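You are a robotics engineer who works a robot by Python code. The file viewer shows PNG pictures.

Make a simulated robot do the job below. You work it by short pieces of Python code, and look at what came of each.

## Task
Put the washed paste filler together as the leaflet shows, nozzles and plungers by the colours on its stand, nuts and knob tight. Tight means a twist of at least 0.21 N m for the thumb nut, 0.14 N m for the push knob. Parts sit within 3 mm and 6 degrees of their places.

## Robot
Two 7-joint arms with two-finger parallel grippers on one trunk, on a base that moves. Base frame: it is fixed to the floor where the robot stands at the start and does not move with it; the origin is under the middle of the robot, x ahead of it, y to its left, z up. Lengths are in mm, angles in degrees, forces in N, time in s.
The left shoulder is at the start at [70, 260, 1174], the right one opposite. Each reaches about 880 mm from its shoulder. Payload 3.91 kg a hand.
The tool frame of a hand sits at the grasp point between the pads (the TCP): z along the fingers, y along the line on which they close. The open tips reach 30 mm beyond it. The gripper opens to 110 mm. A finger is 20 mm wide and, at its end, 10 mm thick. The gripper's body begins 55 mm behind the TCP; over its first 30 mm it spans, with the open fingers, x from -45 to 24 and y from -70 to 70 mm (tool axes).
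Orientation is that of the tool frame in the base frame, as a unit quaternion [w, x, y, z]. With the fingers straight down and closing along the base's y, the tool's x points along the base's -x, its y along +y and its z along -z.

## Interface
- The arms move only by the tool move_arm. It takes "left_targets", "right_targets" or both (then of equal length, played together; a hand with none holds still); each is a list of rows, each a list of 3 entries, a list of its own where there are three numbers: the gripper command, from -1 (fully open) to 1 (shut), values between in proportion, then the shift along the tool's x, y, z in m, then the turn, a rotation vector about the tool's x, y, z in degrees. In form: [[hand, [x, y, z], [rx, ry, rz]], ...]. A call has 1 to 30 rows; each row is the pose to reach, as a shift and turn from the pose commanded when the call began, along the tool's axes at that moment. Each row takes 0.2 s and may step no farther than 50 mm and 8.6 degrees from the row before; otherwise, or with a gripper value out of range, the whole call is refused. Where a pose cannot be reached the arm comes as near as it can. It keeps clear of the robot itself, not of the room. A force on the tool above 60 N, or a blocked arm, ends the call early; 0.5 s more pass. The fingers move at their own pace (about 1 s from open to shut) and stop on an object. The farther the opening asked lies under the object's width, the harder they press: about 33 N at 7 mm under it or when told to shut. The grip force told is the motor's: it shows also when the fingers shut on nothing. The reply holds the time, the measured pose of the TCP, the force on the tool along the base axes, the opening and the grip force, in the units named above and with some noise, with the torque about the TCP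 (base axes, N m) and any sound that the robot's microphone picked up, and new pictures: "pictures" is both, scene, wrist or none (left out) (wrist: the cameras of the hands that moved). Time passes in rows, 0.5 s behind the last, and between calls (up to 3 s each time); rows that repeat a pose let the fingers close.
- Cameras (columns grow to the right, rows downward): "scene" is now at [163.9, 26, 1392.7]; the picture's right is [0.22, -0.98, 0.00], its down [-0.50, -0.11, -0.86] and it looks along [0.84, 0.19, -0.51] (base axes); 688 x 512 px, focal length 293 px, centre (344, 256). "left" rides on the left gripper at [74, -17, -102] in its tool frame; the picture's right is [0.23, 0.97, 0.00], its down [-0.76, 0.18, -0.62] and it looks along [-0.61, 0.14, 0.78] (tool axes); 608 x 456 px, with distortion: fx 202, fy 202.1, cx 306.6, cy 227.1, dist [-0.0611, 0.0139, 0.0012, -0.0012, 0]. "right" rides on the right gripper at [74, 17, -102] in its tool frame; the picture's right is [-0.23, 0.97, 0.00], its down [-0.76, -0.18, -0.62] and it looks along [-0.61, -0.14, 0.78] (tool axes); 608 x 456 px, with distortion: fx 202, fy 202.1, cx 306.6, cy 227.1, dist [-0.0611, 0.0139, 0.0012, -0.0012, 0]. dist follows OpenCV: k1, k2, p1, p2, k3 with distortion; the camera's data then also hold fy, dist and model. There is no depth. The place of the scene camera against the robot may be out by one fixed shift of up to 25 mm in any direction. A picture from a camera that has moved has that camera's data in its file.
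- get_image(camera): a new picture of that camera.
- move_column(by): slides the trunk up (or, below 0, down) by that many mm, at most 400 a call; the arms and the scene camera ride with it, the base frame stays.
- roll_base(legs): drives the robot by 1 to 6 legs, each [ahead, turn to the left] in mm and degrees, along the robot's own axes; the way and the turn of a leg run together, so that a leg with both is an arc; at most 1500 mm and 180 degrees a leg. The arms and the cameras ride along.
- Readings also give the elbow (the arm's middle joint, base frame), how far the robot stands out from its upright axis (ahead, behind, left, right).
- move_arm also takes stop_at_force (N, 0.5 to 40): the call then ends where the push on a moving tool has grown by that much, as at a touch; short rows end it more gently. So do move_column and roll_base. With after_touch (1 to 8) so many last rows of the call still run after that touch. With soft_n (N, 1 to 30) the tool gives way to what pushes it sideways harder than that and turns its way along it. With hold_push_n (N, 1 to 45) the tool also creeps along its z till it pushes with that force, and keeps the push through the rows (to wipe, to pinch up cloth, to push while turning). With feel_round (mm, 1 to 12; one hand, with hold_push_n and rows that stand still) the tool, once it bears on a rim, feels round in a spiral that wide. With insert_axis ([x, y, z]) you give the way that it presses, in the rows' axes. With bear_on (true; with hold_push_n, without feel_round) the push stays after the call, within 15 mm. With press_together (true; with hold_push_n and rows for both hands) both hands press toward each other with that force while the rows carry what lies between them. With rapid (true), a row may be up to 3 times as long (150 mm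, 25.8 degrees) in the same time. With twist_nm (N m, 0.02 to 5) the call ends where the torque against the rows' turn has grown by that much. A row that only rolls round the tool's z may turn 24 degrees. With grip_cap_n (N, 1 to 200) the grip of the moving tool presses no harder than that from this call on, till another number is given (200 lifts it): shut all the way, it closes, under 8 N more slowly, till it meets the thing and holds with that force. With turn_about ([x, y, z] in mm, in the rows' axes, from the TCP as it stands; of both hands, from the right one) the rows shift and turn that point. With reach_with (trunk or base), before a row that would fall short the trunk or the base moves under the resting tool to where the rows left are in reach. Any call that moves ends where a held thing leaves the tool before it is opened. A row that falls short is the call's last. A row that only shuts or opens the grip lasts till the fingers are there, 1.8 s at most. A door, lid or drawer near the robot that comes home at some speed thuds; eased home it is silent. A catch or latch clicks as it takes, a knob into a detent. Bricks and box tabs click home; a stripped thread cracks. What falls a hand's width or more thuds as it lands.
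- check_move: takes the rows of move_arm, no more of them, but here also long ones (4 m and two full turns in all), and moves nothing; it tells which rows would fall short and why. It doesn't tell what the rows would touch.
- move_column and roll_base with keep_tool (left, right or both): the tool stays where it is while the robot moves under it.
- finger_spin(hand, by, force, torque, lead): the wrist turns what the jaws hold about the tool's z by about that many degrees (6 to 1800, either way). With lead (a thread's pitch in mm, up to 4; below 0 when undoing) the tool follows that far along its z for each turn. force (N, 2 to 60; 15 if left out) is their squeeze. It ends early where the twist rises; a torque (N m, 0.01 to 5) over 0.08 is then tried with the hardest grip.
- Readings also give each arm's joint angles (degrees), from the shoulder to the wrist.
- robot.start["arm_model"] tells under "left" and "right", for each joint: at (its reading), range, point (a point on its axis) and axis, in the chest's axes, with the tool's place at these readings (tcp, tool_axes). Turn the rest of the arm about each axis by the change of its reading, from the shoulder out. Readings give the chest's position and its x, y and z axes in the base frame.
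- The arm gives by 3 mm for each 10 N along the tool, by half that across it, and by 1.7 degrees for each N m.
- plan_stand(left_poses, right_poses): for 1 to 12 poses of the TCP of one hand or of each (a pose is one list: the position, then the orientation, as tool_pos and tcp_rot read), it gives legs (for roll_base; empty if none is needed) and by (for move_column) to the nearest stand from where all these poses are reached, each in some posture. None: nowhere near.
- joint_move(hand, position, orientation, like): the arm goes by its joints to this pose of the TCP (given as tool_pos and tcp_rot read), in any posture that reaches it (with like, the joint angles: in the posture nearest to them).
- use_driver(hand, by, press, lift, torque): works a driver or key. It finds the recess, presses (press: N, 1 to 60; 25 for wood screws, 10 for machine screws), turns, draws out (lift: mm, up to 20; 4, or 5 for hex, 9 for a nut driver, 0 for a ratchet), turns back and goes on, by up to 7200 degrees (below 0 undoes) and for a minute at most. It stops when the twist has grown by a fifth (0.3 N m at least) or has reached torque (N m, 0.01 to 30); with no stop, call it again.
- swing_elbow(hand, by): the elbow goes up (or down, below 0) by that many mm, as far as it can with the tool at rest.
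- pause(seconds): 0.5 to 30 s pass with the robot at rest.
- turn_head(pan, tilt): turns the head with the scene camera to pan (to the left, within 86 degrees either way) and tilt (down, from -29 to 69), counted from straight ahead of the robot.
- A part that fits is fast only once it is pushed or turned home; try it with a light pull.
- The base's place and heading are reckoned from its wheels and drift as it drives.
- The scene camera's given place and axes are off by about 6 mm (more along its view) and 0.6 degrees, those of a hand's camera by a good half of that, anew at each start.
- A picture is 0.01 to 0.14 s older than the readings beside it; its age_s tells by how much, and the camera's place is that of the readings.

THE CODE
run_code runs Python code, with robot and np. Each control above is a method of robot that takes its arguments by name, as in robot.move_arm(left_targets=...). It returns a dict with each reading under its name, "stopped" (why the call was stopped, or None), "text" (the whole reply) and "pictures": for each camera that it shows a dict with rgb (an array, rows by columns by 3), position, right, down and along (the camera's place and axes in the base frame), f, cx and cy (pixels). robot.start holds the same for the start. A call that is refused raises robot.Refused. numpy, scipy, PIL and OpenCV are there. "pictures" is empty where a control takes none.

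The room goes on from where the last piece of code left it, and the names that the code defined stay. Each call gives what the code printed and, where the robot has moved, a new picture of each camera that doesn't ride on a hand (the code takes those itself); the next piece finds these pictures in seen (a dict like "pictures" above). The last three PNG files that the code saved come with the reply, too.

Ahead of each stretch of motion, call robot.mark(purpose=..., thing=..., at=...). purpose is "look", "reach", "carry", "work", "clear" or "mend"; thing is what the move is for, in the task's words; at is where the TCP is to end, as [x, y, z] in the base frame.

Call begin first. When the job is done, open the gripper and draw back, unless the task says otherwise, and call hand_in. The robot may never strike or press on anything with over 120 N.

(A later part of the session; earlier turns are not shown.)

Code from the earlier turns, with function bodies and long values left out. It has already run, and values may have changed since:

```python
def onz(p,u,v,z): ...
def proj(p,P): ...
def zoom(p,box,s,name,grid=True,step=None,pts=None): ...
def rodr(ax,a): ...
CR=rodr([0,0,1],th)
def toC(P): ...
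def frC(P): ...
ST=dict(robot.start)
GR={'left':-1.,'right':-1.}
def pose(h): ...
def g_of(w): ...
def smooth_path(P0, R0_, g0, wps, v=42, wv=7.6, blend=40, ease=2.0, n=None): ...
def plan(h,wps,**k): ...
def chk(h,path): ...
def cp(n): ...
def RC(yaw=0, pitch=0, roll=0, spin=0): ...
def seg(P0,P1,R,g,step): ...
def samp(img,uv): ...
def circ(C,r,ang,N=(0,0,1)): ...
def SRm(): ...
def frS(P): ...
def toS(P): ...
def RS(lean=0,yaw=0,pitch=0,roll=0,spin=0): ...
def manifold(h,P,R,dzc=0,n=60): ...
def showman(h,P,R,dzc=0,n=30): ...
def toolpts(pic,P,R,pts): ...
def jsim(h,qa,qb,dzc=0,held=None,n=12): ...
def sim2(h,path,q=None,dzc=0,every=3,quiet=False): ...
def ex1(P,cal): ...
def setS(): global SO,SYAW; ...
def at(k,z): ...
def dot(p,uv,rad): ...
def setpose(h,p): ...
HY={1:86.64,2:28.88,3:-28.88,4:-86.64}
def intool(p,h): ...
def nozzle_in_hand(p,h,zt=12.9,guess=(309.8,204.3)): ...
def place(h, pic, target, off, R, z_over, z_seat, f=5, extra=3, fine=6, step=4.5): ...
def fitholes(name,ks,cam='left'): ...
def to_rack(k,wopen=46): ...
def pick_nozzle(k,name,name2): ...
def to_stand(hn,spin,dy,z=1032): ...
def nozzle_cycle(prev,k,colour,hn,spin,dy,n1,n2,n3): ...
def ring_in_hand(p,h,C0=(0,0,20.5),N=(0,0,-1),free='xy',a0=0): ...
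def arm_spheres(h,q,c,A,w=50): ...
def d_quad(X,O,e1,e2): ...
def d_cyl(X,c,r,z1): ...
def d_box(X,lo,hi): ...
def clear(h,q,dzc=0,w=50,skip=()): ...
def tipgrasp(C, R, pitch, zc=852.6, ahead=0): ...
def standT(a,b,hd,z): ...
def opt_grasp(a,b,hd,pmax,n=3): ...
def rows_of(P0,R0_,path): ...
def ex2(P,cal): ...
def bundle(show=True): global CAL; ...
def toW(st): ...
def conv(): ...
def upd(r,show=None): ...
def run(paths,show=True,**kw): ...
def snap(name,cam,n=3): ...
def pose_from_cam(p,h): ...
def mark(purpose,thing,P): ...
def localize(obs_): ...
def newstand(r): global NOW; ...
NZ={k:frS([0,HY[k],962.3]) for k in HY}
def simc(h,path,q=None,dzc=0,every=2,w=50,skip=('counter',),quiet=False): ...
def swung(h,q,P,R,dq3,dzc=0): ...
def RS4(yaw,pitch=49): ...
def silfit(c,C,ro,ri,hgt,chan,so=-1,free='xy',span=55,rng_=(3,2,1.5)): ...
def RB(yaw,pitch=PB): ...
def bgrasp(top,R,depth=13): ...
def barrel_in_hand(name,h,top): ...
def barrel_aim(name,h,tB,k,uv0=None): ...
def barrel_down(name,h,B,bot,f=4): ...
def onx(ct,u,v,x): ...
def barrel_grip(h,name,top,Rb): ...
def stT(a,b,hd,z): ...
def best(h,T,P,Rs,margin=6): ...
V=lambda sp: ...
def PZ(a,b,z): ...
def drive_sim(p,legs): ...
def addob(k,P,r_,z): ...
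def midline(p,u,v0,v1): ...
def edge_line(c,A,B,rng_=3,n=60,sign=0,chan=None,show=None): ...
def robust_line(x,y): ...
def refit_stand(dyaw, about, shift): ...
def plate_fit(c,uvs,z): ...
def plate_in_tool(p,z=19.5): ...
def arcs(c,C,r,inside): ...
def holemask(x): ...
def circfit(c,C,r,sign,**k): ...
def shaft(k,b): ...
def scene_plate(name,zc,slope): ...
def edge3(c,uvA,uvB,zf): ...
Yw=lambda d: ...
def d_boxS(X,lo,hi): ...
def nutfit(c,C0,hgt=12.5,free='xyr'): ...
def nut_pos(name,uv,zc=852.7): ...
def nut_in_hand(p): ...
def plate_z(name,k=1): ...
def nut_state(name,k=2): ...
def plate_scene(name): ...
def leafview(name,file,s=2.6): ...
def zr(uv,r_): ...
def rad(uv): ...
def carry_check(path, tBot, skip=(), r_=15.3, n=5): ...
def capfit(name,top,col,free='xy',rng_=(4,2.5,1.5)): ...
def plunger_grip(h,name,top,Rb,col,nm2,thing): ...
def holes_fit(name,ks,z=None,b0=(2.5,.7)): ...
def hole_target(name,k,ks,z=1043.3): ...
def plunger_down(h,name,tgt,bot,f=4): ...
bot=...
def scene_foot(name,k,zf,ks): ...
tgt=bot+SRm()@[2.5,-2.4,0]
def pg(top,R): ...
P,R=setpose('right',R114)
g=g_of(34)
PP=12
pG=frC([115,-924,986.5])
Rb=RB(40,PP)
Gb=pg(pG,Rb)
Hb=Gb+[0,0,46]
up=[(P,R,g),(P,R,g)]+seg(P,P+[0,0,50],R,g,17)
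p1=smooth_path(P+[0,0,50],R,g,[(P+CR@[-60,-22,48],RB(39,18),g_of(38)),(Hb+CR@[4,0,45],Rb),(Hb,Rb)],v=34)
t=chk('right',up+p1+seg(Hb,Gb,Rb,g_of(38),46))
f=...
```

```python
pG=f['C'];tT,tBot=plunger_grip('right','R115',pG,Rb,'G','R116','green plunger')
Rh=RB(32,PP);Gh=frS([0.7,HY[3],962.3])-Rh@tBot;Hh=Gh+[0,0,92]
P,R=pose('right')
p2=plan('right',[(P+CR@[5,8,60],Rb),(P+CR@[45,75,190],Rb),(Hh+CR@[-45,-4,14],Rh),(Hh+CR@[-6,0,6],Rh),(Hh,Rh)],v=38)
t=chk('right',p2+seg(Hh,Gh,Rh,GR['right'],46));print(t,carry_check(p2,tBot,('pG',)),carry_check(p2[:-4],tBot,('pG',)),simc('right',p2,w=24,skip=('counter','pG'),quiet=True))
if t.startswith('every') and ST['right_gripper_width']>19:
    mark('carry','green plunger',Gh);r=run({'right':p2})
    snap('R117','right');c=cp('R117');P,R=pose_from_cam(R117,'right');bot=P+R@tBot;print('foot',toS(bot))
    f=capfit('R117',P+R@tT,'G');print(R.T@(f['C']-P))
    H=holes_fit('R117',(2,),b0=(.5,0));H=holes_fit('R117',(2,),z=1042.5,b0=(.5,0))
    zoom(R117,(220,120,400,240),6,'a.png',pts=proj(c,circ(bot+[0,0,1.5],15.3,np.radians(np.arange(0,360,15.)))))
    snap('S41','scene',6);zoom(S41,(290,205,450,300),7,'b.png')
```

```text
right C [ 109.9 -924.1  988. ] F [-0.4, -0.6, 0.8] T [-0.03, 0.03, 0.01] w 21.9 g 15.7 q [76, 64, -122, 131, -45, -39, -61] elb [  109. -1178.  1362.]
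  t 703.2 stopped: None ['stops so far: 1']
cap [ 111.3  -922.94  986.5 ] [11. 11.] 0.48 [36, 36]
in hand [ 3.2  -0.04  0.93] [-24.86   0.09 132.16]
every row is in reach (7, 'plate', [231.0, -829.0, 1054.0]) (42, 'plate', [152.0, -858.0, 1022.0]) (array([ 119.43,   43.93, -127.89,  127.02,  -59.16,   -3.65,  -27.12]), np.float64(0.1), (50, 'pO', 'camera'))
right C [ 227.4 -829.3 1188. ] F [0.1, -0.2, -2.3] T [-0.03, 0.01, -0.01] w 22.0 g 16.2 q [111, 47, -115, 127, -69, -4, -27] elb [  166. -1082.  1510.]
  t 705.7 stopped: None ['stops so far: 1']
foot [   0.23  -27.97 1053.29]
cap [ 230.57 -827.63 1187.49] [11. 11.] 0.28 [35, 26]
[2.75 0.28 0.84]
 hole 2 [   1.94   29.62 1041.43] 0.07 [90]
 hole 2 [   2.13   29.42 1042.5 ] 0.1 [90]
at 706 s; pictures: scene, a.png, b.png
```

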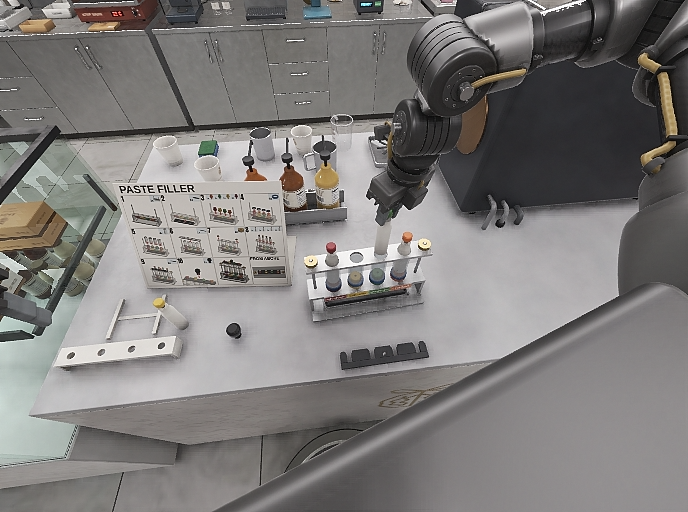

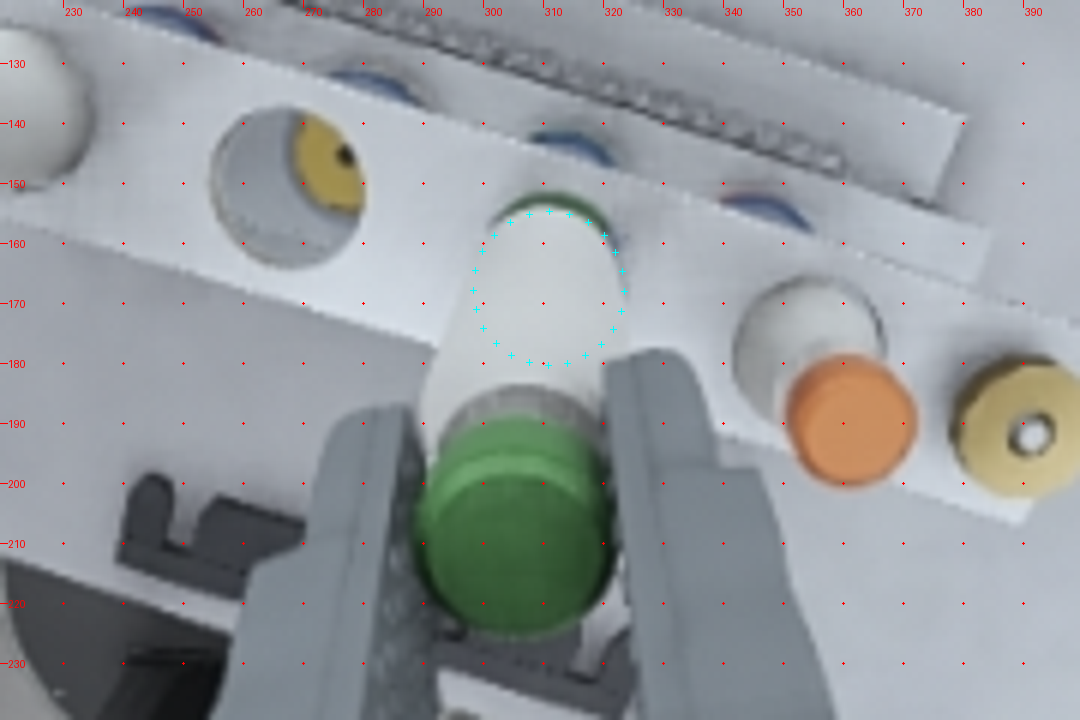

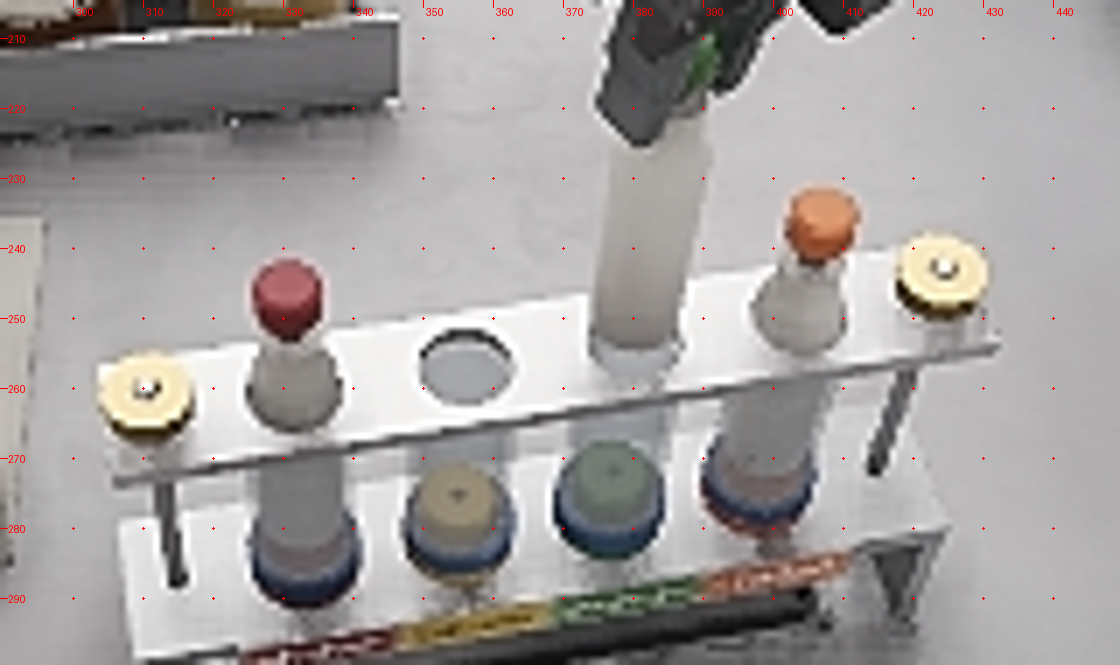

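```python
tgt=bot+SRm()@[1.0,-0.6,0]
r=plunger_down('right','R117',tgt,bot)
snap('R118','right');zoom(R118,(150,80,450,280),3.8,'a.png')
# the bar, from the pictures taken on the way
zoom(R115,(145,110,305,220),7,'b.png')
```

```text
right C [ 227.5 -830.  1096.5] F [0.3, 0.8, -0.8] T [0.04, -0.04, 0.0] w 22.0 g 16.1 q [98, 46, -118, 122, -62, -16, -33] elb [  184. -1079.  1447.]
  t 711.7 stopped: stopped in row 28 (right hand): the force on the tool changed by as much as was asked; the commanded pose now lies on the row's line, as far along as  ['stops so far: 1']
foot at z 962.1
at 712 s; pictures: scene, a.png, b.png
```

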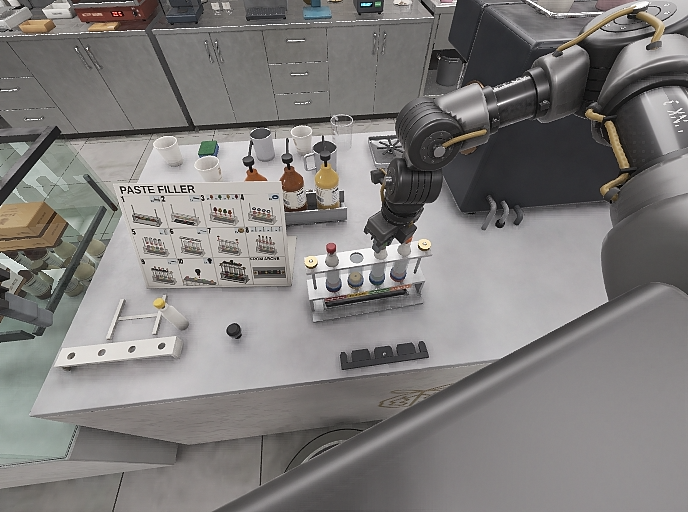

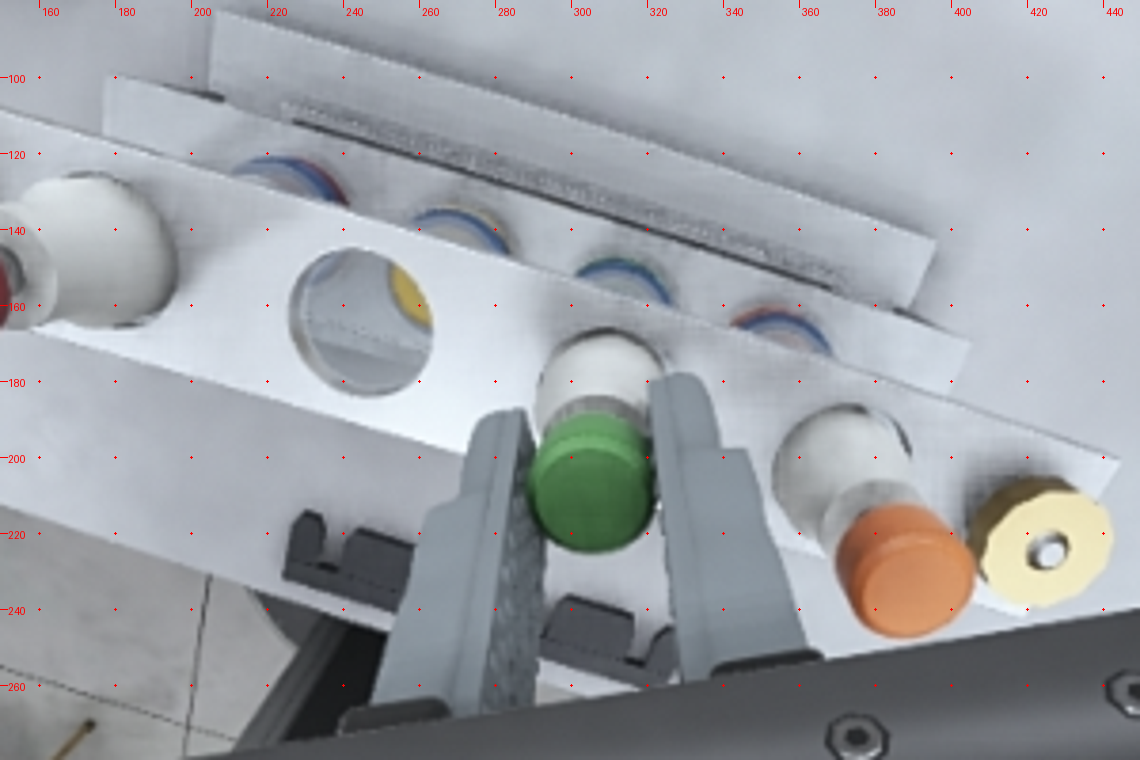

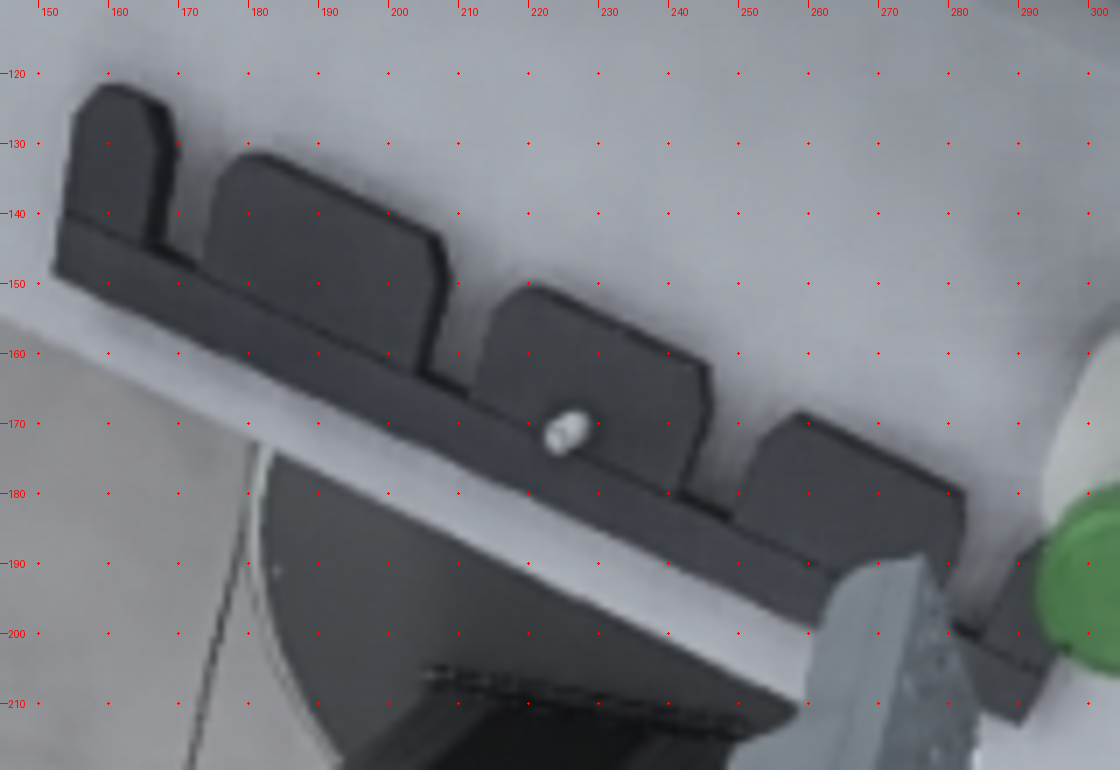

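```python
addob('pG',NZ[3],12,1098)
c=cp('R115');zb=859
ptsB={'FL':(152,148.7),'FR':(290,213),'tL':(220.5,151.3),'tR':(245,162.7),'s2L':(204.3,163.3),'s2R':(211.3,166.7),'s3L':(241.5,181),'s3R':(249,184.3),'s1L':(165,144.7),'s4R':(284.5,201.5),'stud':(226.3,170.2)}
XB={k:toC(onz(c,*v,zb)) for k,v in ptsB.items()};d=XB['FL']-XB['FR'];byaw=np.degrees(np.arctan2(-d[0],d[1]));m=(XB['FL']+XB['FR'])/2;print(byaw,m,np.linalg.norm(d))
for k,v in XB.items(): print(k,(rodr([0,0,1],np.radians(-byaw))@(v-m))[:2].round(1))
bc=frC(m+rodr([0,0,1],np.radians(byaw))@[21,0,0]);Rbar=RC(spin=90+byaw);Hb=np.r_[bc[:2],928]
P,R=setpose('right',R118);g=g_of(32)
up=[(P,R,g),(P,R,g)]+seg(P,P+[0,0,42],R,g,14)
p1=smooth_path(P+[0,0,42],R,g,[(P+CR@[-60,0,40],RC(pitch=0,spin=180)),(Hb+CR@[45,0,130],RC(spin=115),g_of(54)),(Hb+CR@[3,0,25],Rbar),(Hb,Rbar)],v=40)
print(len(p1),simc('right',p1+seg(Hb,Hb-[0,0,47],Rbar,0,24),w=54,every=3));print(chk('right',up+p1+seg(Hb,Hb-[0,0,47],Rbar,g_of(54),47)))
```

```text
0.7775153658175832 [  31.15 -818.74  859.  ] 219.77756797521326
FL [ -0.  109.9]
FR [   0.  -109.9]
tL [40.8 16.2]
tR [ 41.4 -20.5]
s2L [14.  33.5]
s2R [13.8 22.8]
s3L [ 13.7 -24.4]
s3R [ 14.1 -36.2]
s1L [14.2 92.6]
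s4R [ 13.6 -94.5]
stud [18.9  1.1]
0 [ 224. -830. 1139.] err 0.0 [ 104.   46. -116.  126.  -67.  -11.  -27.] elb [  179. -1078.  1476.] [(21, 'pG', 'finger'), (21, 'pO', 'finger')]
3 [ 188. -830. 1138.] err 0.0 [ 105.   43. -116.  129.  -70.   -6.   -1.] elb [  187. -1056.  1482.] [(31, 'pO', 'finger'), (33, 'pG', 'finger')]
6 [ 155. -828. 1124.] err 0.0 [ 103.   41. -117.  132.  -70.   -5.   26.] elb [  194. -1043.  1473.] [(54, 'pG', 'finger'), (67, 'pO', 'finger')]
9 [ 131. -824. 1096.] err 0.0 [  98.   39. -118.  134.  -69.  -11.   52.] elb [  201. -1029.  1451.] [(58, 'plate', 'finger'), (64, 'pG', 'finger')]
12 [ 107. -820. 1069.] err 0.0 [  94.   36. -120.  136.  -68.  -17.   79.] elb [  208. -1011.  1426.] [(62, 'plate', 'finger'), (71, 'b2', 'finger')]
15 [  73. -818.  998.] err 0.0 [  82.   32. -123.  132.  -65.  -29.  101.] elb [ 207. -991. 1357.] [(81, 'plate', 'housing'), (88, 'b4', 'housing')]
18 [  52. -818.  928.] err 0.0 [  71.   31. -125.  123.  -59.  -37.  103.] elb [ 191. -989. 1295.] [(76, 'pG', 'j5'), (96, 'pR', 'j5')]
20 [  52. -818.  881.] err 0.0 [  66.   31. -125.  115.  -52.  -38.   94.] elb [ 178. -992. 1264.] [(54, 'pG', 'j5'), (67, 'plate', 'j5')]
19 (array([  65.56,   30.93, -125.41,  114.88,  -51.85,  -38.09,   93.65]), np.float64(0.0), (19, 'pO', 'finger'))
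every row is in reach
at 712 s; pictures: scene
```

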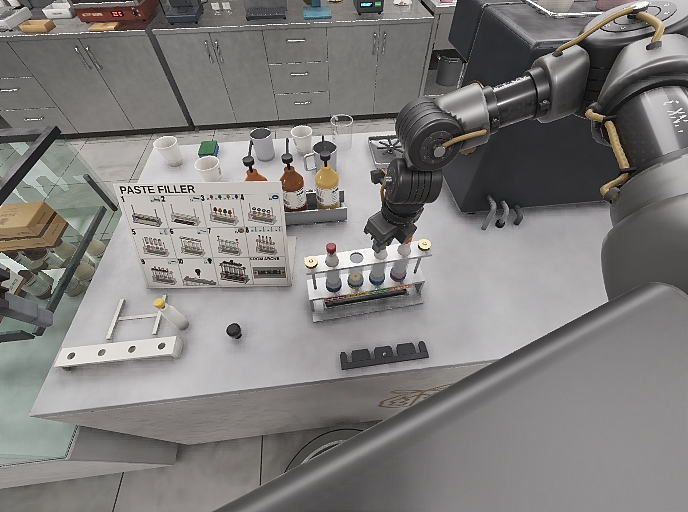

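```python
mark('clear','green plunger',P+[0,0,42]);r=run({'right':up},show=False)
mark('reach','push bar',np.r_[bc[:2],881]);r=run({'right':p1})
snap('R119','right');zoom(R119,(150,0,470,290),3.4,'a.png')
# left hand: yellow plunger
P,R=pose('left');print(toC(P),(CR.T@R).round(2),ST['left_joint angles'])
snap('L81','left');zoom(L81,(250,0,608,300),3,'b.png')
```

```text
right C [  52.1 -818.8  927.7] F [-0.5, 0.6, 0.2] T [-0.01, 0.0, 0.02] w 54.0 g 0.0 q [70, 32, -124, 122, -58, -37, 101] elb [ 186. -994. 1293.]
  t 717.5 stopped: None ['stops so far: 1']
[  26.01 -297.48 1263.3 ] [[ 0.94  0.31  0.16]
 [ 0.3  -0.95  0.05]
 [ 0.17 -0.   -0.99]] [127.2, 41.7, -118.4, 135.0, -69.4, 7.7, 0.5]
at 717 s; pictures: scene, a.png, b.png
```

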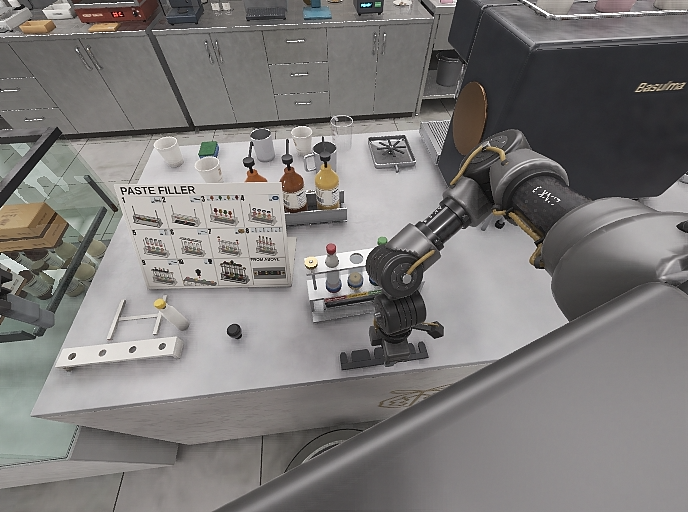

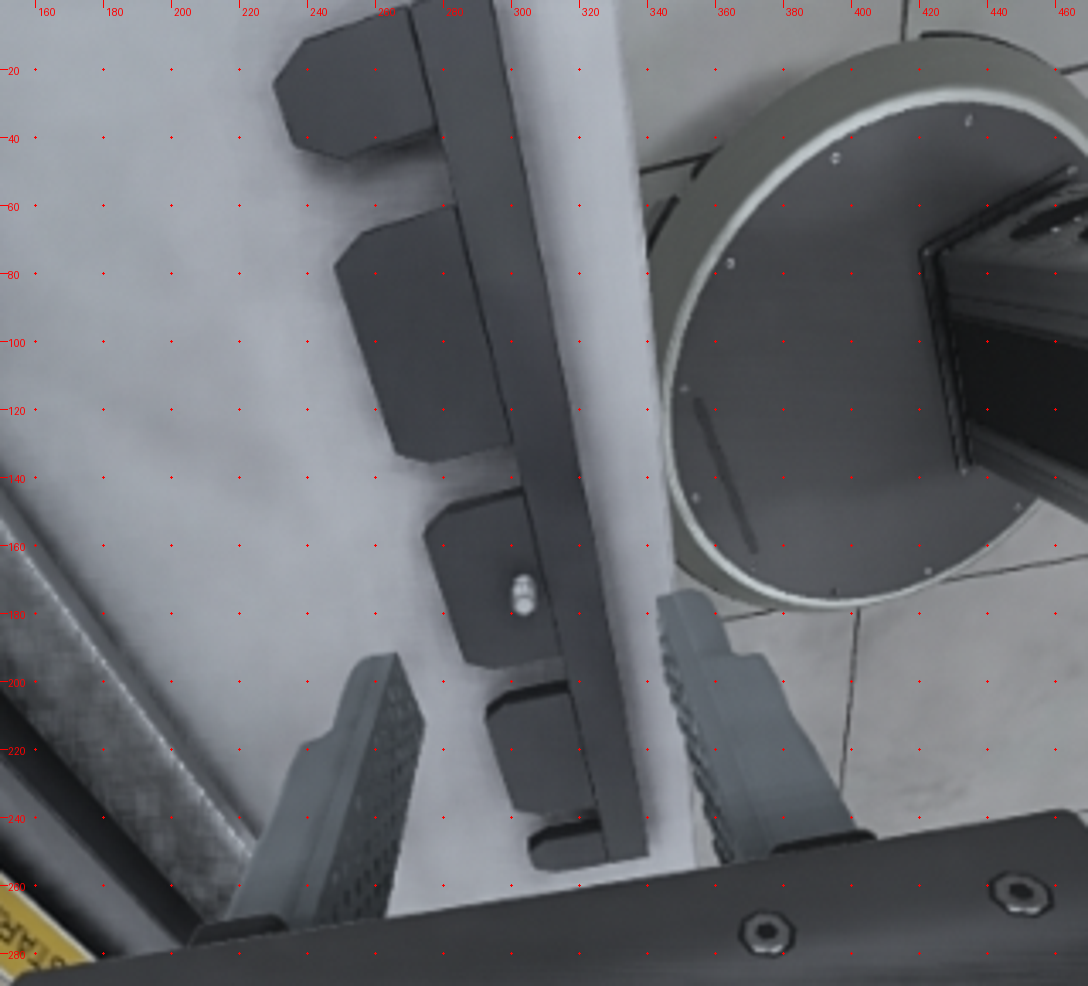

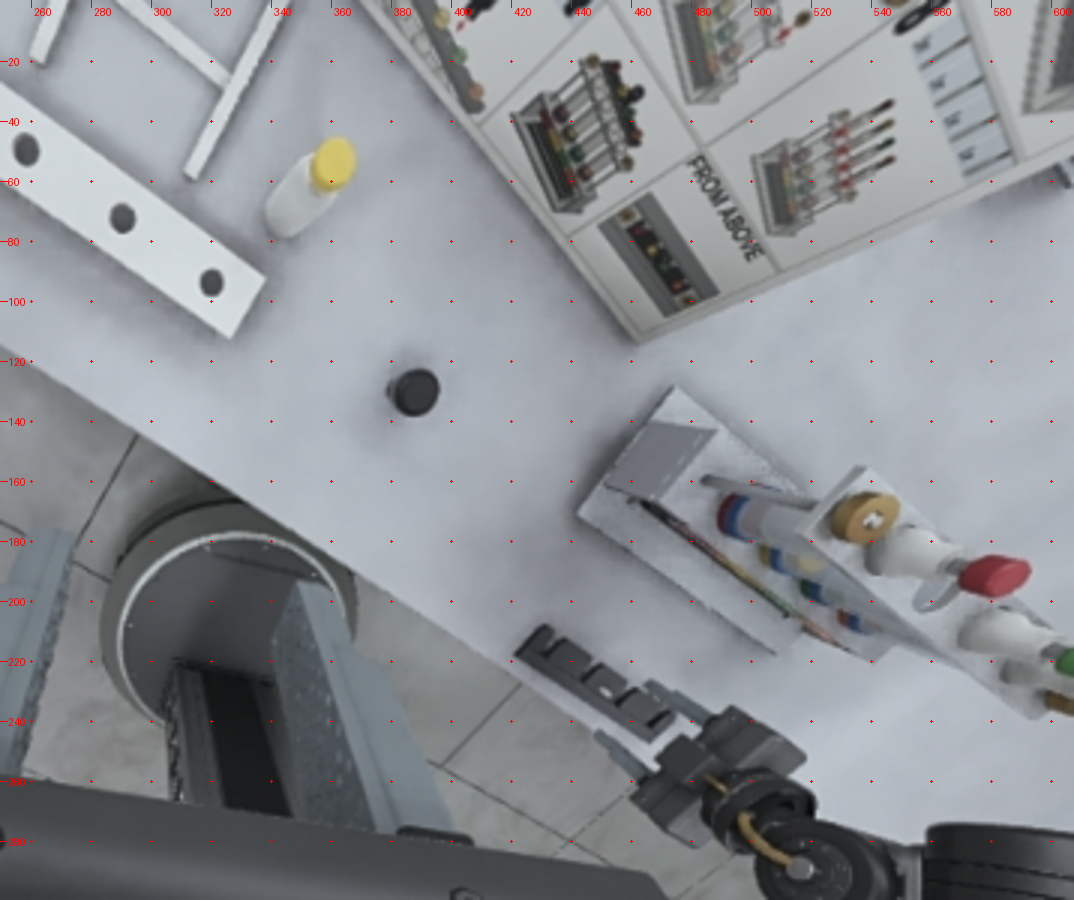

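```python
c=cp('L81');pY=onz(c,360.8,53,986.5);print(toC(pY));pY=frC([194,-303,986.5])
P,R=pose('left')
for pit,yh in ((33,-32),(38,-30),(38,-38)):
    Rb=RB(0,pit);Gb=pg(pY,Rb);Hb=Gb+[0,0,46]
    p1=smooth_path(P,R,0,[(Hb+CR@[-30,0,90],RB(5,pit-6)),(Hb,Rb)],v=42)
    q,e,mc=simc('left',p1+seg(Hb,Gb,Rb,0,15),w=38,skip=('counter','pY'),quiet=True);print(pit,len(p1),e,mc,q.round())
    Rh=RB(yh,pit);tB_=Rb.T@(pY-[0,0,134.2]-Gb);Gh=frS([1.5,HY[2],962.3])-Rh@tB_;Hh=Gh+[0,0,92]
    p2=smooth_path(Gb,Rb,0,[(Gb+CR@[0,-8,60],Rb),(frC([165,-560,1185]),RB(-22,pit)),(Hh+CR@[-62,45,14],Rh),(Hh+CR@[-25,0,8],Rh),(Hh,Rh)],v=40)
    print('     ',len(p2),simc('left',p2+seg(Hh,Gh,Rh,0,30),q=q,w=24,skip=('counter','pY'),quiet=True),carry_check(p2[:-2],tB_,('pY',)))
    print('     ',chk('left',[(Hb,Rb,0),(Gb,Rb,0)]+p2+seg(Hh,Gh,Rh,0,46)))
```

```text
[ 199.9  -300.02  986.5 ]
33 9 0.0 (128, 'knob', 'finger') [  83.   34. -127.   98.  -23.  -33.  -55.]
      17 (array([  91.34,  -22.  , -114.22,   78.02,  -45.13,  -19.66,  -40.49]), np.float64(0.0), (13, 'pR', 'finger')) (16, 'plate', [197.0, -756.0, 1063.0])
      left hand would fall short: row 20, 21 (row 20: the arm would meet the other arm; short by 11.0 mm and 0.0 degrees; the last pose is in reach with the trunk moved by -100.0 mm; with reach_with the robot looks for a place from which the rows are in reach)
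38 9 0.0 (128, 'knob', 'finger') [  81.   36. -127.  100.  -15.  -37.  -61.]
      17 (array([  92.57,  -22.  , -117.98,   82.01,  -40.31,  -25.69,  -35.82]), np.float64(0.0), (12, 'pR', 'finger')) (16, 'plate', [197.0, -756.0, 1063.0])
      left hand would fall short: row 20, 21 (row 20: the arm would meet the other arm; short by 18.0 mm and 0.0 degrees; the last pose is in reach with the trunk moved by -100.0 mm; with reach_with the robot looks for a place from which the rows are in reach)
38 9 0.0 (128, 'knob', 'finger') [  81.   36. -127.  100.  -15.  -37.  -61.]
      17 (array([  91.84,  -19.01, -117.72,   82.61,  -35.31,  -22.32,  -46.72]), np.float64(0.0), (11, 'pR', 'finger')) (16, 'plate', [197.0, -756.0, 1063.0])
      left hand would fall short: row 20, 21 (row 20: the arm would meet the other arm; short by 13.0 mm and 0.0 degrees; the last pose is in reach with the trunk moved by -100.0 mm; with reach_with the robot looks for a place from which the rows are in reach)
at 717 s; pictures: scene
```

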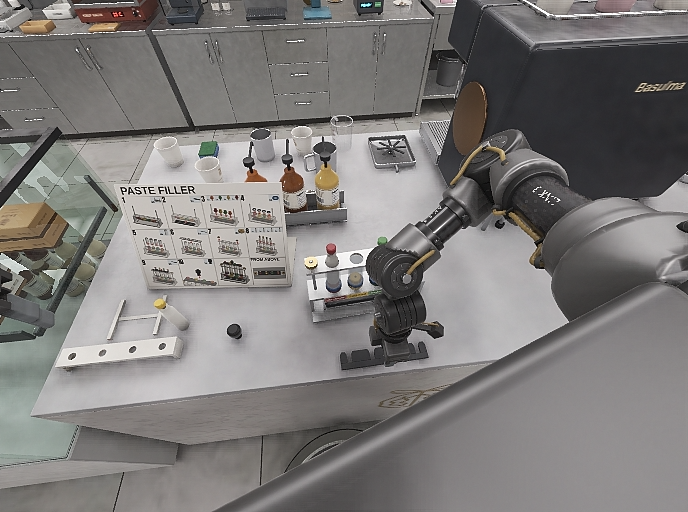

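```python
def bar_fit(c,m,yaw,z,N=(0,0,1),frame=None):
    # edges of the top face in bar coordinates (u: toward the teeth from the front edge, v: along, left +)
    Rz=CR@rodr([0,0,1],np.radians(yaw)) if frame is None else frame
    W=lambda u,v:np.r_[(m+Rz@[u,v,0])[:2],z];out={}
    def E(A,B,ax,rng_=3):
        X,Ee=edge_line(c,W(*A),W(*B),n=40,rng_=rng_);Y=(X-m)@Rz;p,mad=robust_line(Y[:,1-ax]-np.mean([A[1-ax],B[1-ax]]),Y[:,ax]);return p[0].round(2),np.degrees(p[1]).round(2),round(mad,2),len(X)
    out['front']=E((0,-95),(0,60),0)
    out['tooth mid']=E((41,-14),(41,14),0);out['tooth R']=E((41,-72),(41,-44),0);out['tooth L']=E((41,44),(41,72),0)
    for nm,v in (('s4 R',-92),('s4 L',-81),('s3 R',-34.3),('s3 L',-23.3),('s2 R',23.3),('s2 L',34.3)): out[nm]=E((17,v),(32,v),1,2.5)
    for nm,v in (('end4',-86.7),('end3',-28.9)): out[nm]=E((14,v-3),(14,v+3),0,2.5)
    for k,v in out.items(): print(k,v)
    return out
c=cp('R119');m=frC([31.15,-818.74,0]);o=bar_fit(c,m,0.78,859)
print('stud top',(onz(c,303.6,177.2,871)-m)@(CR@rodr([0,0,1],np.radians(.78))),'base',(onz(c,303.6,172,859)-m)@(CR@rodr([0,0,1],np.radians(.78))))
zoom(R119,(265,130,345,260),8,'a.png')
```

```text
Traceback (most recent call last):
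  File "code203", line 13, in <module>
    c=cp('R119');m=frC([31.15,-818.74,0]);o=bar_fit(c,m,0.78,859)
                                            ~~~~~~~^^^^^^^^^^^^^^
  File "code203", line 8, in bar_fit
    out['tooth mid']=E((41,-14),(41,14),0);out['tooth R']=E((41,-72),(41,-44),0);out['tooth L']=E((41,44),(41,72),0)
                     ~^^^^^^^^^^^^^^^^^^^^
  File "code203", line 6, in E
    X,Ee=edge_line(c,W(*A),W(*B),n=40,rng_=rng_);Y=(X-m)@Rz;p,mad=robust_line(Y[:,1-ax]-np.mean([A[1-ax],B[1-ax]]),Y[:,ax]);return p[0].round(2),np.degrees(p[1]).round(2),round(mad,2),len(X)
                                                    ~^~
ValueError: operands could not be broadcast together with shapes (0,) (3,)
at 717 s; pictures: none, as the robot has not moved
```

```python
c=cp('R119');zb=859
P_={'front1':(295.5,2),'front2':(340,251),'midR':(274.3,156.3),'midL':(286.7,194),'s3R end':(300,129.7),'s3L end':(303,143),'s4R end':(278,37.3),'s4L end':(283.7,60.3),'s2R end':(314.7,193)}
XB={k:toC(onz(c,*v,zb)) for k,v in P_.items()}
for k,v in XB.items(): print(k,v.round(1))
d=XB['front2']-XB['front1'];byaw=np.degrees(np.arctan2(-d[0],d[1]));bm=(XB['midR'][1]+XB['midL'][1])/2
m=frC([np.interp(bm,[XB['front1'][1],XB['front2'][1]],[XB['front1'][0],XB['front2'][0]]),bm,0]);print(byaw,toC(m))
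try: o=bar_fit(c,m,byaw,859)
except Exception as e: print(e)
Rz=CR@rodr([0,0,1],np.radians(byaw));print('stud top',(onz(c,303.6,177.2,871)-m)@Rz,'base',(onz(c,303.6,172,859)-m)@Rz)
zoom(R119,(265,130,345,260),8,'a.png')
```

```text
front1 [  35.5 -925.1  859. ]
front2 [  34.  -708.5  859. ]
midR [  76.3 -837.6  859. ]
midL [  76.  -799.4  859. ]
s3R end [  49.7 -853.9  859. ]
s3L end [  49.7 -843.2  859. ]
s4R end [  50.3 -911.9  859. ]
s4L end [  50.1 -899.6  859. ]
s2R end [  49.2 -794.6  859. ]
0.3899539534600937 [  34.75 -818.52    0.  ]
front (np.float64(-0.29), np.float64(-0.37), np.float64(0.09), 40)
tooth mid (np.float64(42.18), np.float64(-0.05), np.float64(0.06), 40)
tooth R (np.float64(42.29), np.float64(-0.08), np.float64(0.03), 40)
tooth L (np.float64(42.02), np.float64(0.0), np.float64(0.08), 40)
s4 R (np.float64(-91.8), np.float64(-7.32), np.float64(0.07), 10)
s4 L (np.float64(-81.78), np.float64(0.6), np.float64(0.05), 40)
s3 R (np.float64(-35.03), np.float64(0.14), np.float64(0.06), 40)
s3 L (np.float64(-25.05), np.float64(0.23), np.float64(0.03), 27)
s2 R (np.float64(23.25), np.float64(1.58), np.float64(0.13), 40)
s2 L (np.float64(31.63), np.float64(-0.01), np.float64(0.05), 11)
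end4 (np.float64(14.9), np.float64(3.74), np.float64(0.11), 40)
end3 (np.float64(14.68), np.float64(2.21), np.float64(0.04), 40)
stud top [ 19.95  -0.31 871.  ] base [ 20.17   0.3  859.  ]
at 717 s; pictures: a.png
```

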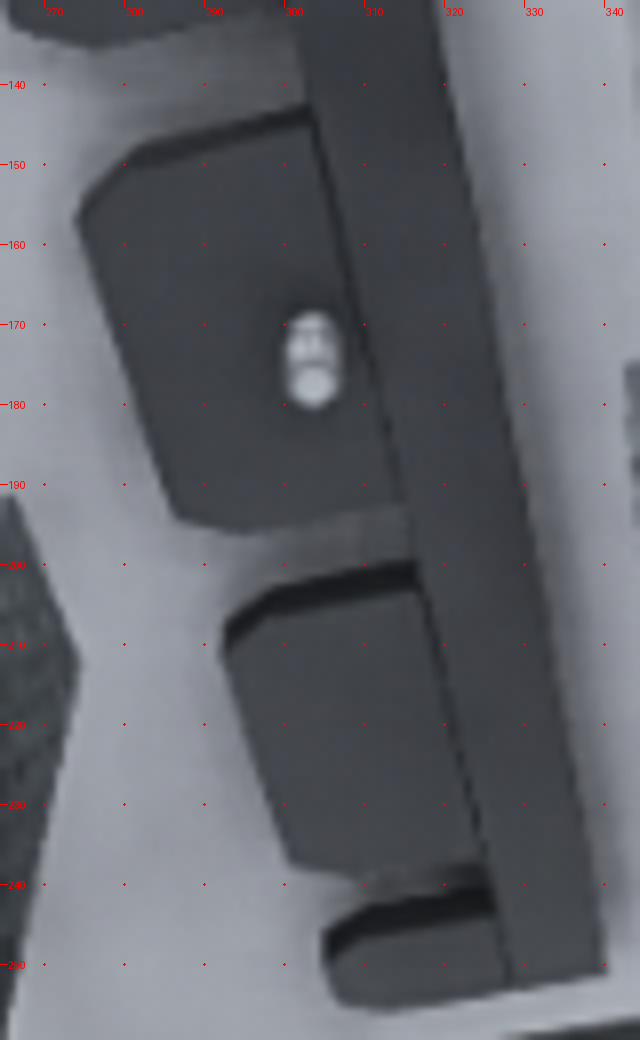

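```python
bc=frC([34.55+21.2,-818.3,0]);Rbar=RC(spin=90+0.6)
P,R=setpose('right',R119);G=np.r_[bc[:2],881.6]-Rbar@[0,-.4,0]
mark('reach','push bar',G)
r=run({'right':plan('right',[(G+[0,0,22],Rbar),(G,Rbar)],v=12)})
if abs(r['right_contact_force'][2])<4:
    r=run({'right':[(*pose('right'),g_of(28))]},grip_cap_n=200)
snap('R120','right');zoom(R120,(180,0,420,290),3.4,'a.png')
for pit,yh in ((33,-33),(30,-38),(27,-45)):
    Rb=RB(0,pit);Gb=pg(pY,Rb);Hb=Gb+[0,0,46]
    Rh=RB(yh,pit);tB_=Rb.T@(pY-[0,0,134.2]-Gb);Gh=frS([1.5,HY[2],962.3])-Rh@tB_;Hh=Gh+[0,0,92]
    p2=smooth_path(Gb,Rb,0,[(Gb+CR@[0,-8,60],Rb),(frC([165,-560,1185]),RB(-22,pit)),(Hh+CR@[-62,45,14],Rh),(Hh+CR@[-25,0,8],Rh),(Hh,Rh)],v=40)
    print(pit,yh,chk('left',[(Hb,Rb,0),(Gb,Rb,0)]+p2+seg(Hh,Gh-[0,0,5],Rh,0,25)))
```

```text
right C [  54.2 -816.3  882.6] F [-0.9, -0.1, 0.1] T [-0.02, 0.01, -0.02] w 54.0 g 0.1 q [66, 31, -125, 114, -52, -37, 93] elb [ 177. -996. 1264.]
  t 719.2 stopped: None ['stops so far: 1']
right C [  54.3 -816.3  882.7] F [0.2, 0.4, 0.2] T [-0.09, 0.03, -0.03] w 41.4 g 32.2 q [66, 31, -125, 114, -52, -37, 93] elb [ 178. -994. 1262.]
  t 719.9 stopped: None ['stops so far: 1']
33 -33 left hand would fall short: row 23 (row 23: the arm would meet the other arm; short by 11.0 mm and 0.0 degrees; the last pose is in reach with the trunk moved by -50.0 mm; with reach_with the robot looks for a place from which the rows are in reach)
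30 -38 every row is in reach
27 -45 every row is in reach
at 720 s; pictures: scene, a.png
```

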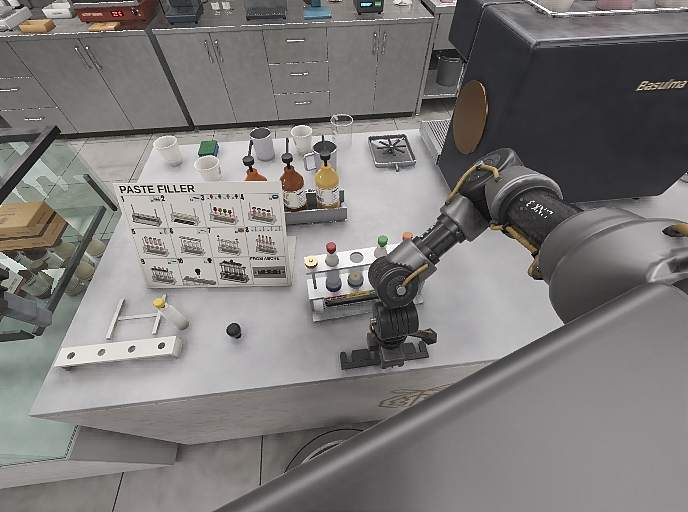

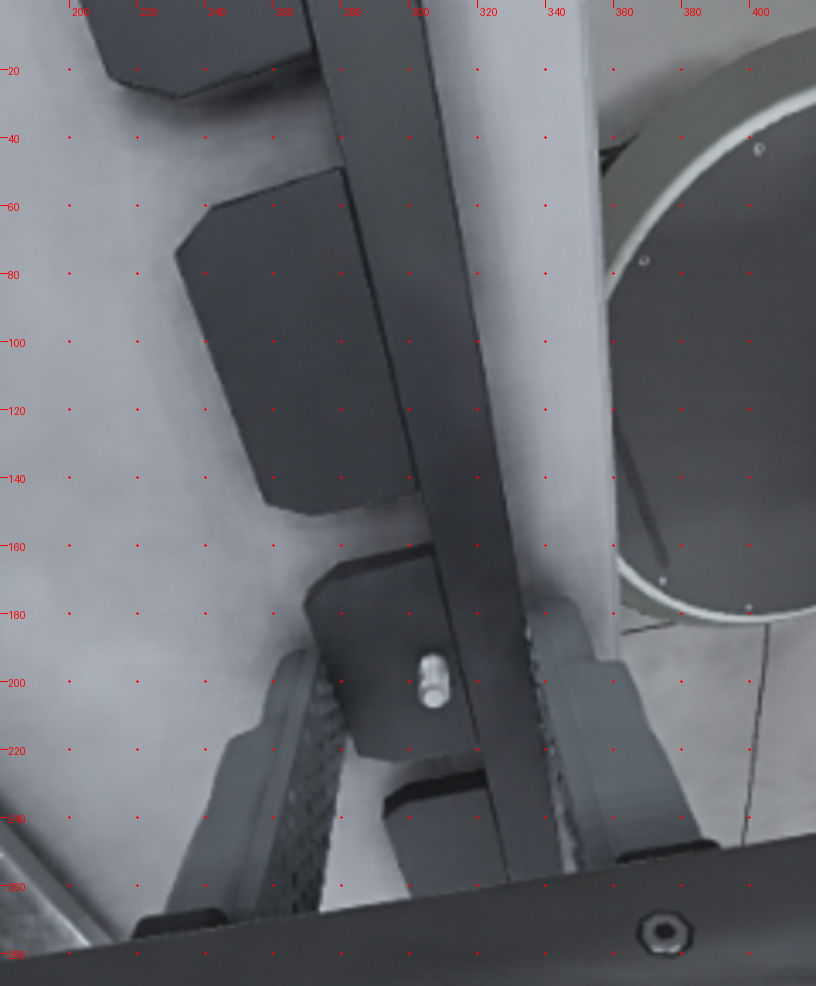

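```python
def bar_in_tool(p,z):
    ct=intool(p,'right');out={}
    def E(A,B,ax,rng_=3):
        X,Ee=edge_line(ct,np.r_[A,z],np.r_[B,z],n=40,rng_=rng_);pp,mad=robust_line(X[:,1-ax]-np.mean([A[1-ax],B[1-ax]]),X[:,ax]);return round(pp[0],2),round(np.degrees(pp[1]),2),round(mad,2),len(X)
    out['front']=E((20,20.5),(92,20.5),1);out['toothR']=E((44,-21.7),(72,-21.7),1)
    out['s4L']=E((82.3,-13),(82.3,2),0);out['s3R']=E((35.3,-13),(35.3,2),0);out['s2R']=E((-22.5,-12),(-22.5,0),0)
    return out
for z in (20,22,24): print(z,bar_in_tool(R120,z))
P,R=pose_from_cam(R120,'right');print(toC(P))
```

```text
20 {'front': (np.float64(20.67), np.float64(0.15), np.float64(0.06), 40), 'toothR': (np.float64(-20.73), np.float64(0.4), np.float64(0.03), 40), 's4L': (np.float64(83.11), np.float64(0.25), np.float64(0.03), 40), 's3R': (np.float64(36.92), np.float64(-17.14), np.float64(0.1), 16), 's2R': (np.float64(-20.54), np.float64(2.01), np.float64(0.1), 14)}
22 {'front': (np.float64(20.75), np.float64(0.16), np.float64(0.05), 40), 'toothR': (np.float64(-21.33), np.float64(0.4), np.float64(0.03), 40), 's4L': (np.float64(83.26), np.float64(0.12), np.float64(0.02), 38), 's3R': (np.float64(35.89), np.float64(-11.67), np.float64(0.33), 40), 's2R': (np.float64(-22.16), np.float64(2.65), np.float64(0.14), 38)}
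24 {'front': (np.float64(20.84), np.float64(0.19), np.float64(0.06), 40), 'toothR': (np.float64(-21.93), np.float64(0.38), np.float64(0.03), 40), 's4L': (np.float64(83.35), np.float64(0.03), np.float64(0.02), 24), 's3R': (np.float64(35.25), np.float64(-11.4), np.float64(0.23), 39), 's2R': (np.float64(-23.68), np.float64(2.77), np.float64(0.13), 40)}
[  55.41 -816.96  881.25]
at 720 s; pictures: none, as the robot has not moved
```

```python
PP=29;Rb=RB(-5,PP);pY=frC([196,-302,986.5]);Gb=pg(pY,Rb);Hb=Gb+[0,0,46]
p1=plan('left',[(Hb+CR@[-30,0,90],RB(2,PP-5),g_of(38)),(Hb,Rb)],v=42)
t=chk('left',p1+seg(Hb,Gb,Rb,g_of(38),46));print(t)
if t.startswith('every'):
    mark('reach','yellow plunger',Gb);r=run({'left':p1})
    snap('L82','left');f=capfit('L82',pY,'Y',rng_=(6,4,2.5,1.5));zoom(L82,(200,100,420,280),4.5,'a.png',pts=f['out'])
```

```text
every row is in reach
left C [ 190.8 -301.  1033.8] F [0.0, 0.2, -0.4] T [-0.02, -0.02, 0.03] w 38.1 g 0.0 q [89, 35, -123, 101, -34, -25, -55] elb [ -64. -133. 1400.]
  t 722.1 stopped: None ['stops so far: 1']
cap [ 200.73 -301.61  986.5 ] [11. 11.] 0.3 [43, 43]
at 722 s; pictures: scene, a.png
```

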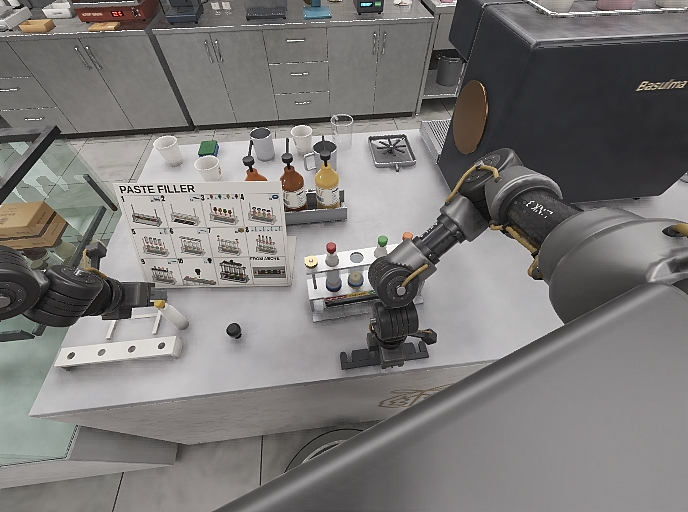

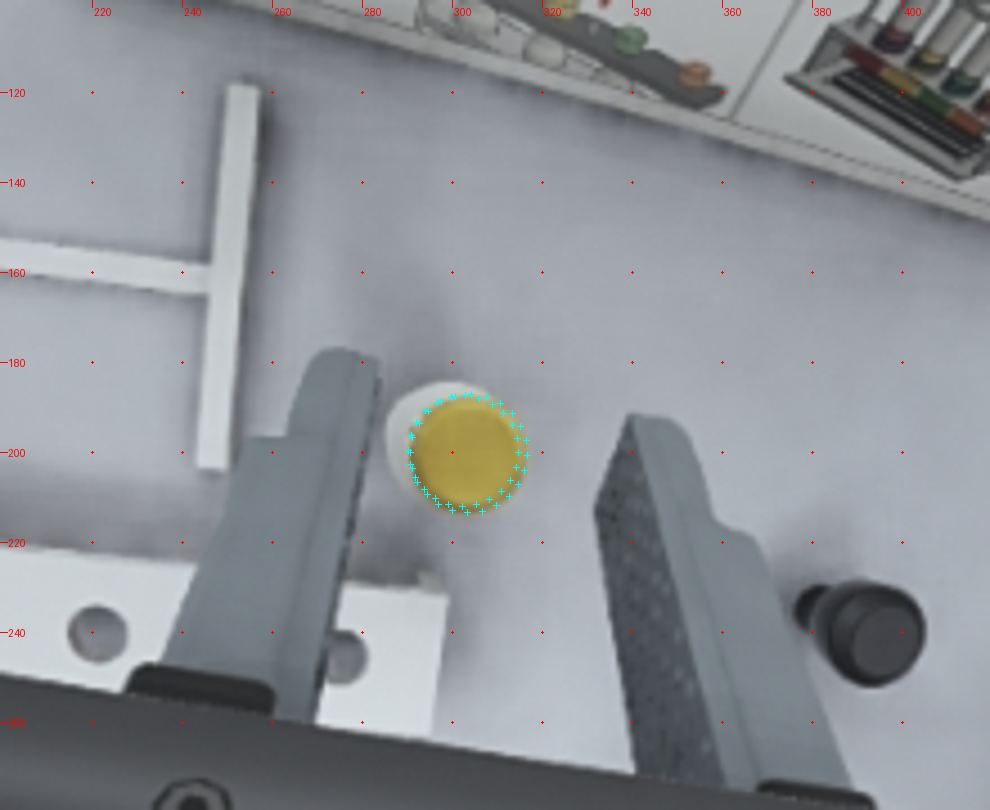

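```python
pY=f['C'];tT,tBot=plunger_grip('left','L82',pY,Rb,'Y','L83','yellow plunger')
Rh=RB(-40,PP);Gh=frS([1.5,HY[2],962.3])-Rh@tBot;Hh=Gh+[0,0,92]
P,R=pose('left')
p2=plan('left',[(P+CR@[0,-8,60],Rb),(frC([165,-560,1190]),RB(-26,PP)),(Hh+CR@[-62,40,16],Rh),(Hh+CR@[-25,-2,9],Rh),(Hh,Rh)],v=38)
t=chk('left',p2+seg(Hh,Gh-[0,0,5],Rh,GR['left'],25));print(t,carry_check(p2[:-2],tBot,('pY',)),simc('left',p2,w=24,skip=('counter','pY'),quiet=True))
print([round(float(np.hypot(*(Pp+Rr@tBot-NZ[1])[:2]))) for Pp,Rr,g in p2[-9:]])
if t.startswith('every') and ST['left_gripper_width']>19:
    mark('carry','yellow plunger',Gh);r=run({'left':p2})
    snap('L84','left');c=cp('L84');P,R=pose_from_cam(L84,'left');bot=P+R@tBot;print('foot',toS(bot))
    f=capfit('L84',P+R@tT,'Y');print(R.T@(f['C']-P))
    zoom(L84,(220,120,400,270),6,'a.png',pts=proj(c,circ(bot+[0,0,1.5],15.3,np.radians(np.arange(0,360,15.)))))
    snap('S42','scene',6);zoom(S42,(290,205,450,300),7,'b.png')
```

```text
left C [ 194.  -301.   988.5] F [0.8, 0.0, 0.6] T [-0.03, -0.02, -0.02] w 22.2 g 15.6 q [84, 33, -124, 95, -28, -25, -58] elb [ -55. -142. 1365.]
  t 724.7 stopped: None ['stops so far: 1']
cap [ 200.06 -302.38  986.5 ] [11. 11.] 0.35 [43, 17]
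in hand [5.16 0.16 4.65] [-59.8   -0.18 122.09]
every row is in reach (17, 'plate', [198.0, -760.0, 1063.0]) (array([ 104.49,  -20.65, -108.46,   79.99,  -48.65,   -3.67,  -42.89]), np.float64(0.0), (75, 'pG', 'finger'))
[168, 135, 103, 74, 57, 51, 53, 58, 58]
left C [ 221.  -767.8 1187.5] F [-0.9, 0.0, -0.5] T [-0.01, 0.01, -0.02] w 21.9 g 15.7 q [104, -20, -108, 81, -50, -5, -43] elb [  57. -471. 1493.]
  t 728.8 stopped: None ['stops so far: 1']
foot [   0.89   28.34 1051.91]
cap [ 226.64 -771.13 1186.1 ] [11. 11.] 0.22 [43, 9]
[ 5.16 -0.16  4.65]
at 729 s; pictures: scene, a.png, b.png
```

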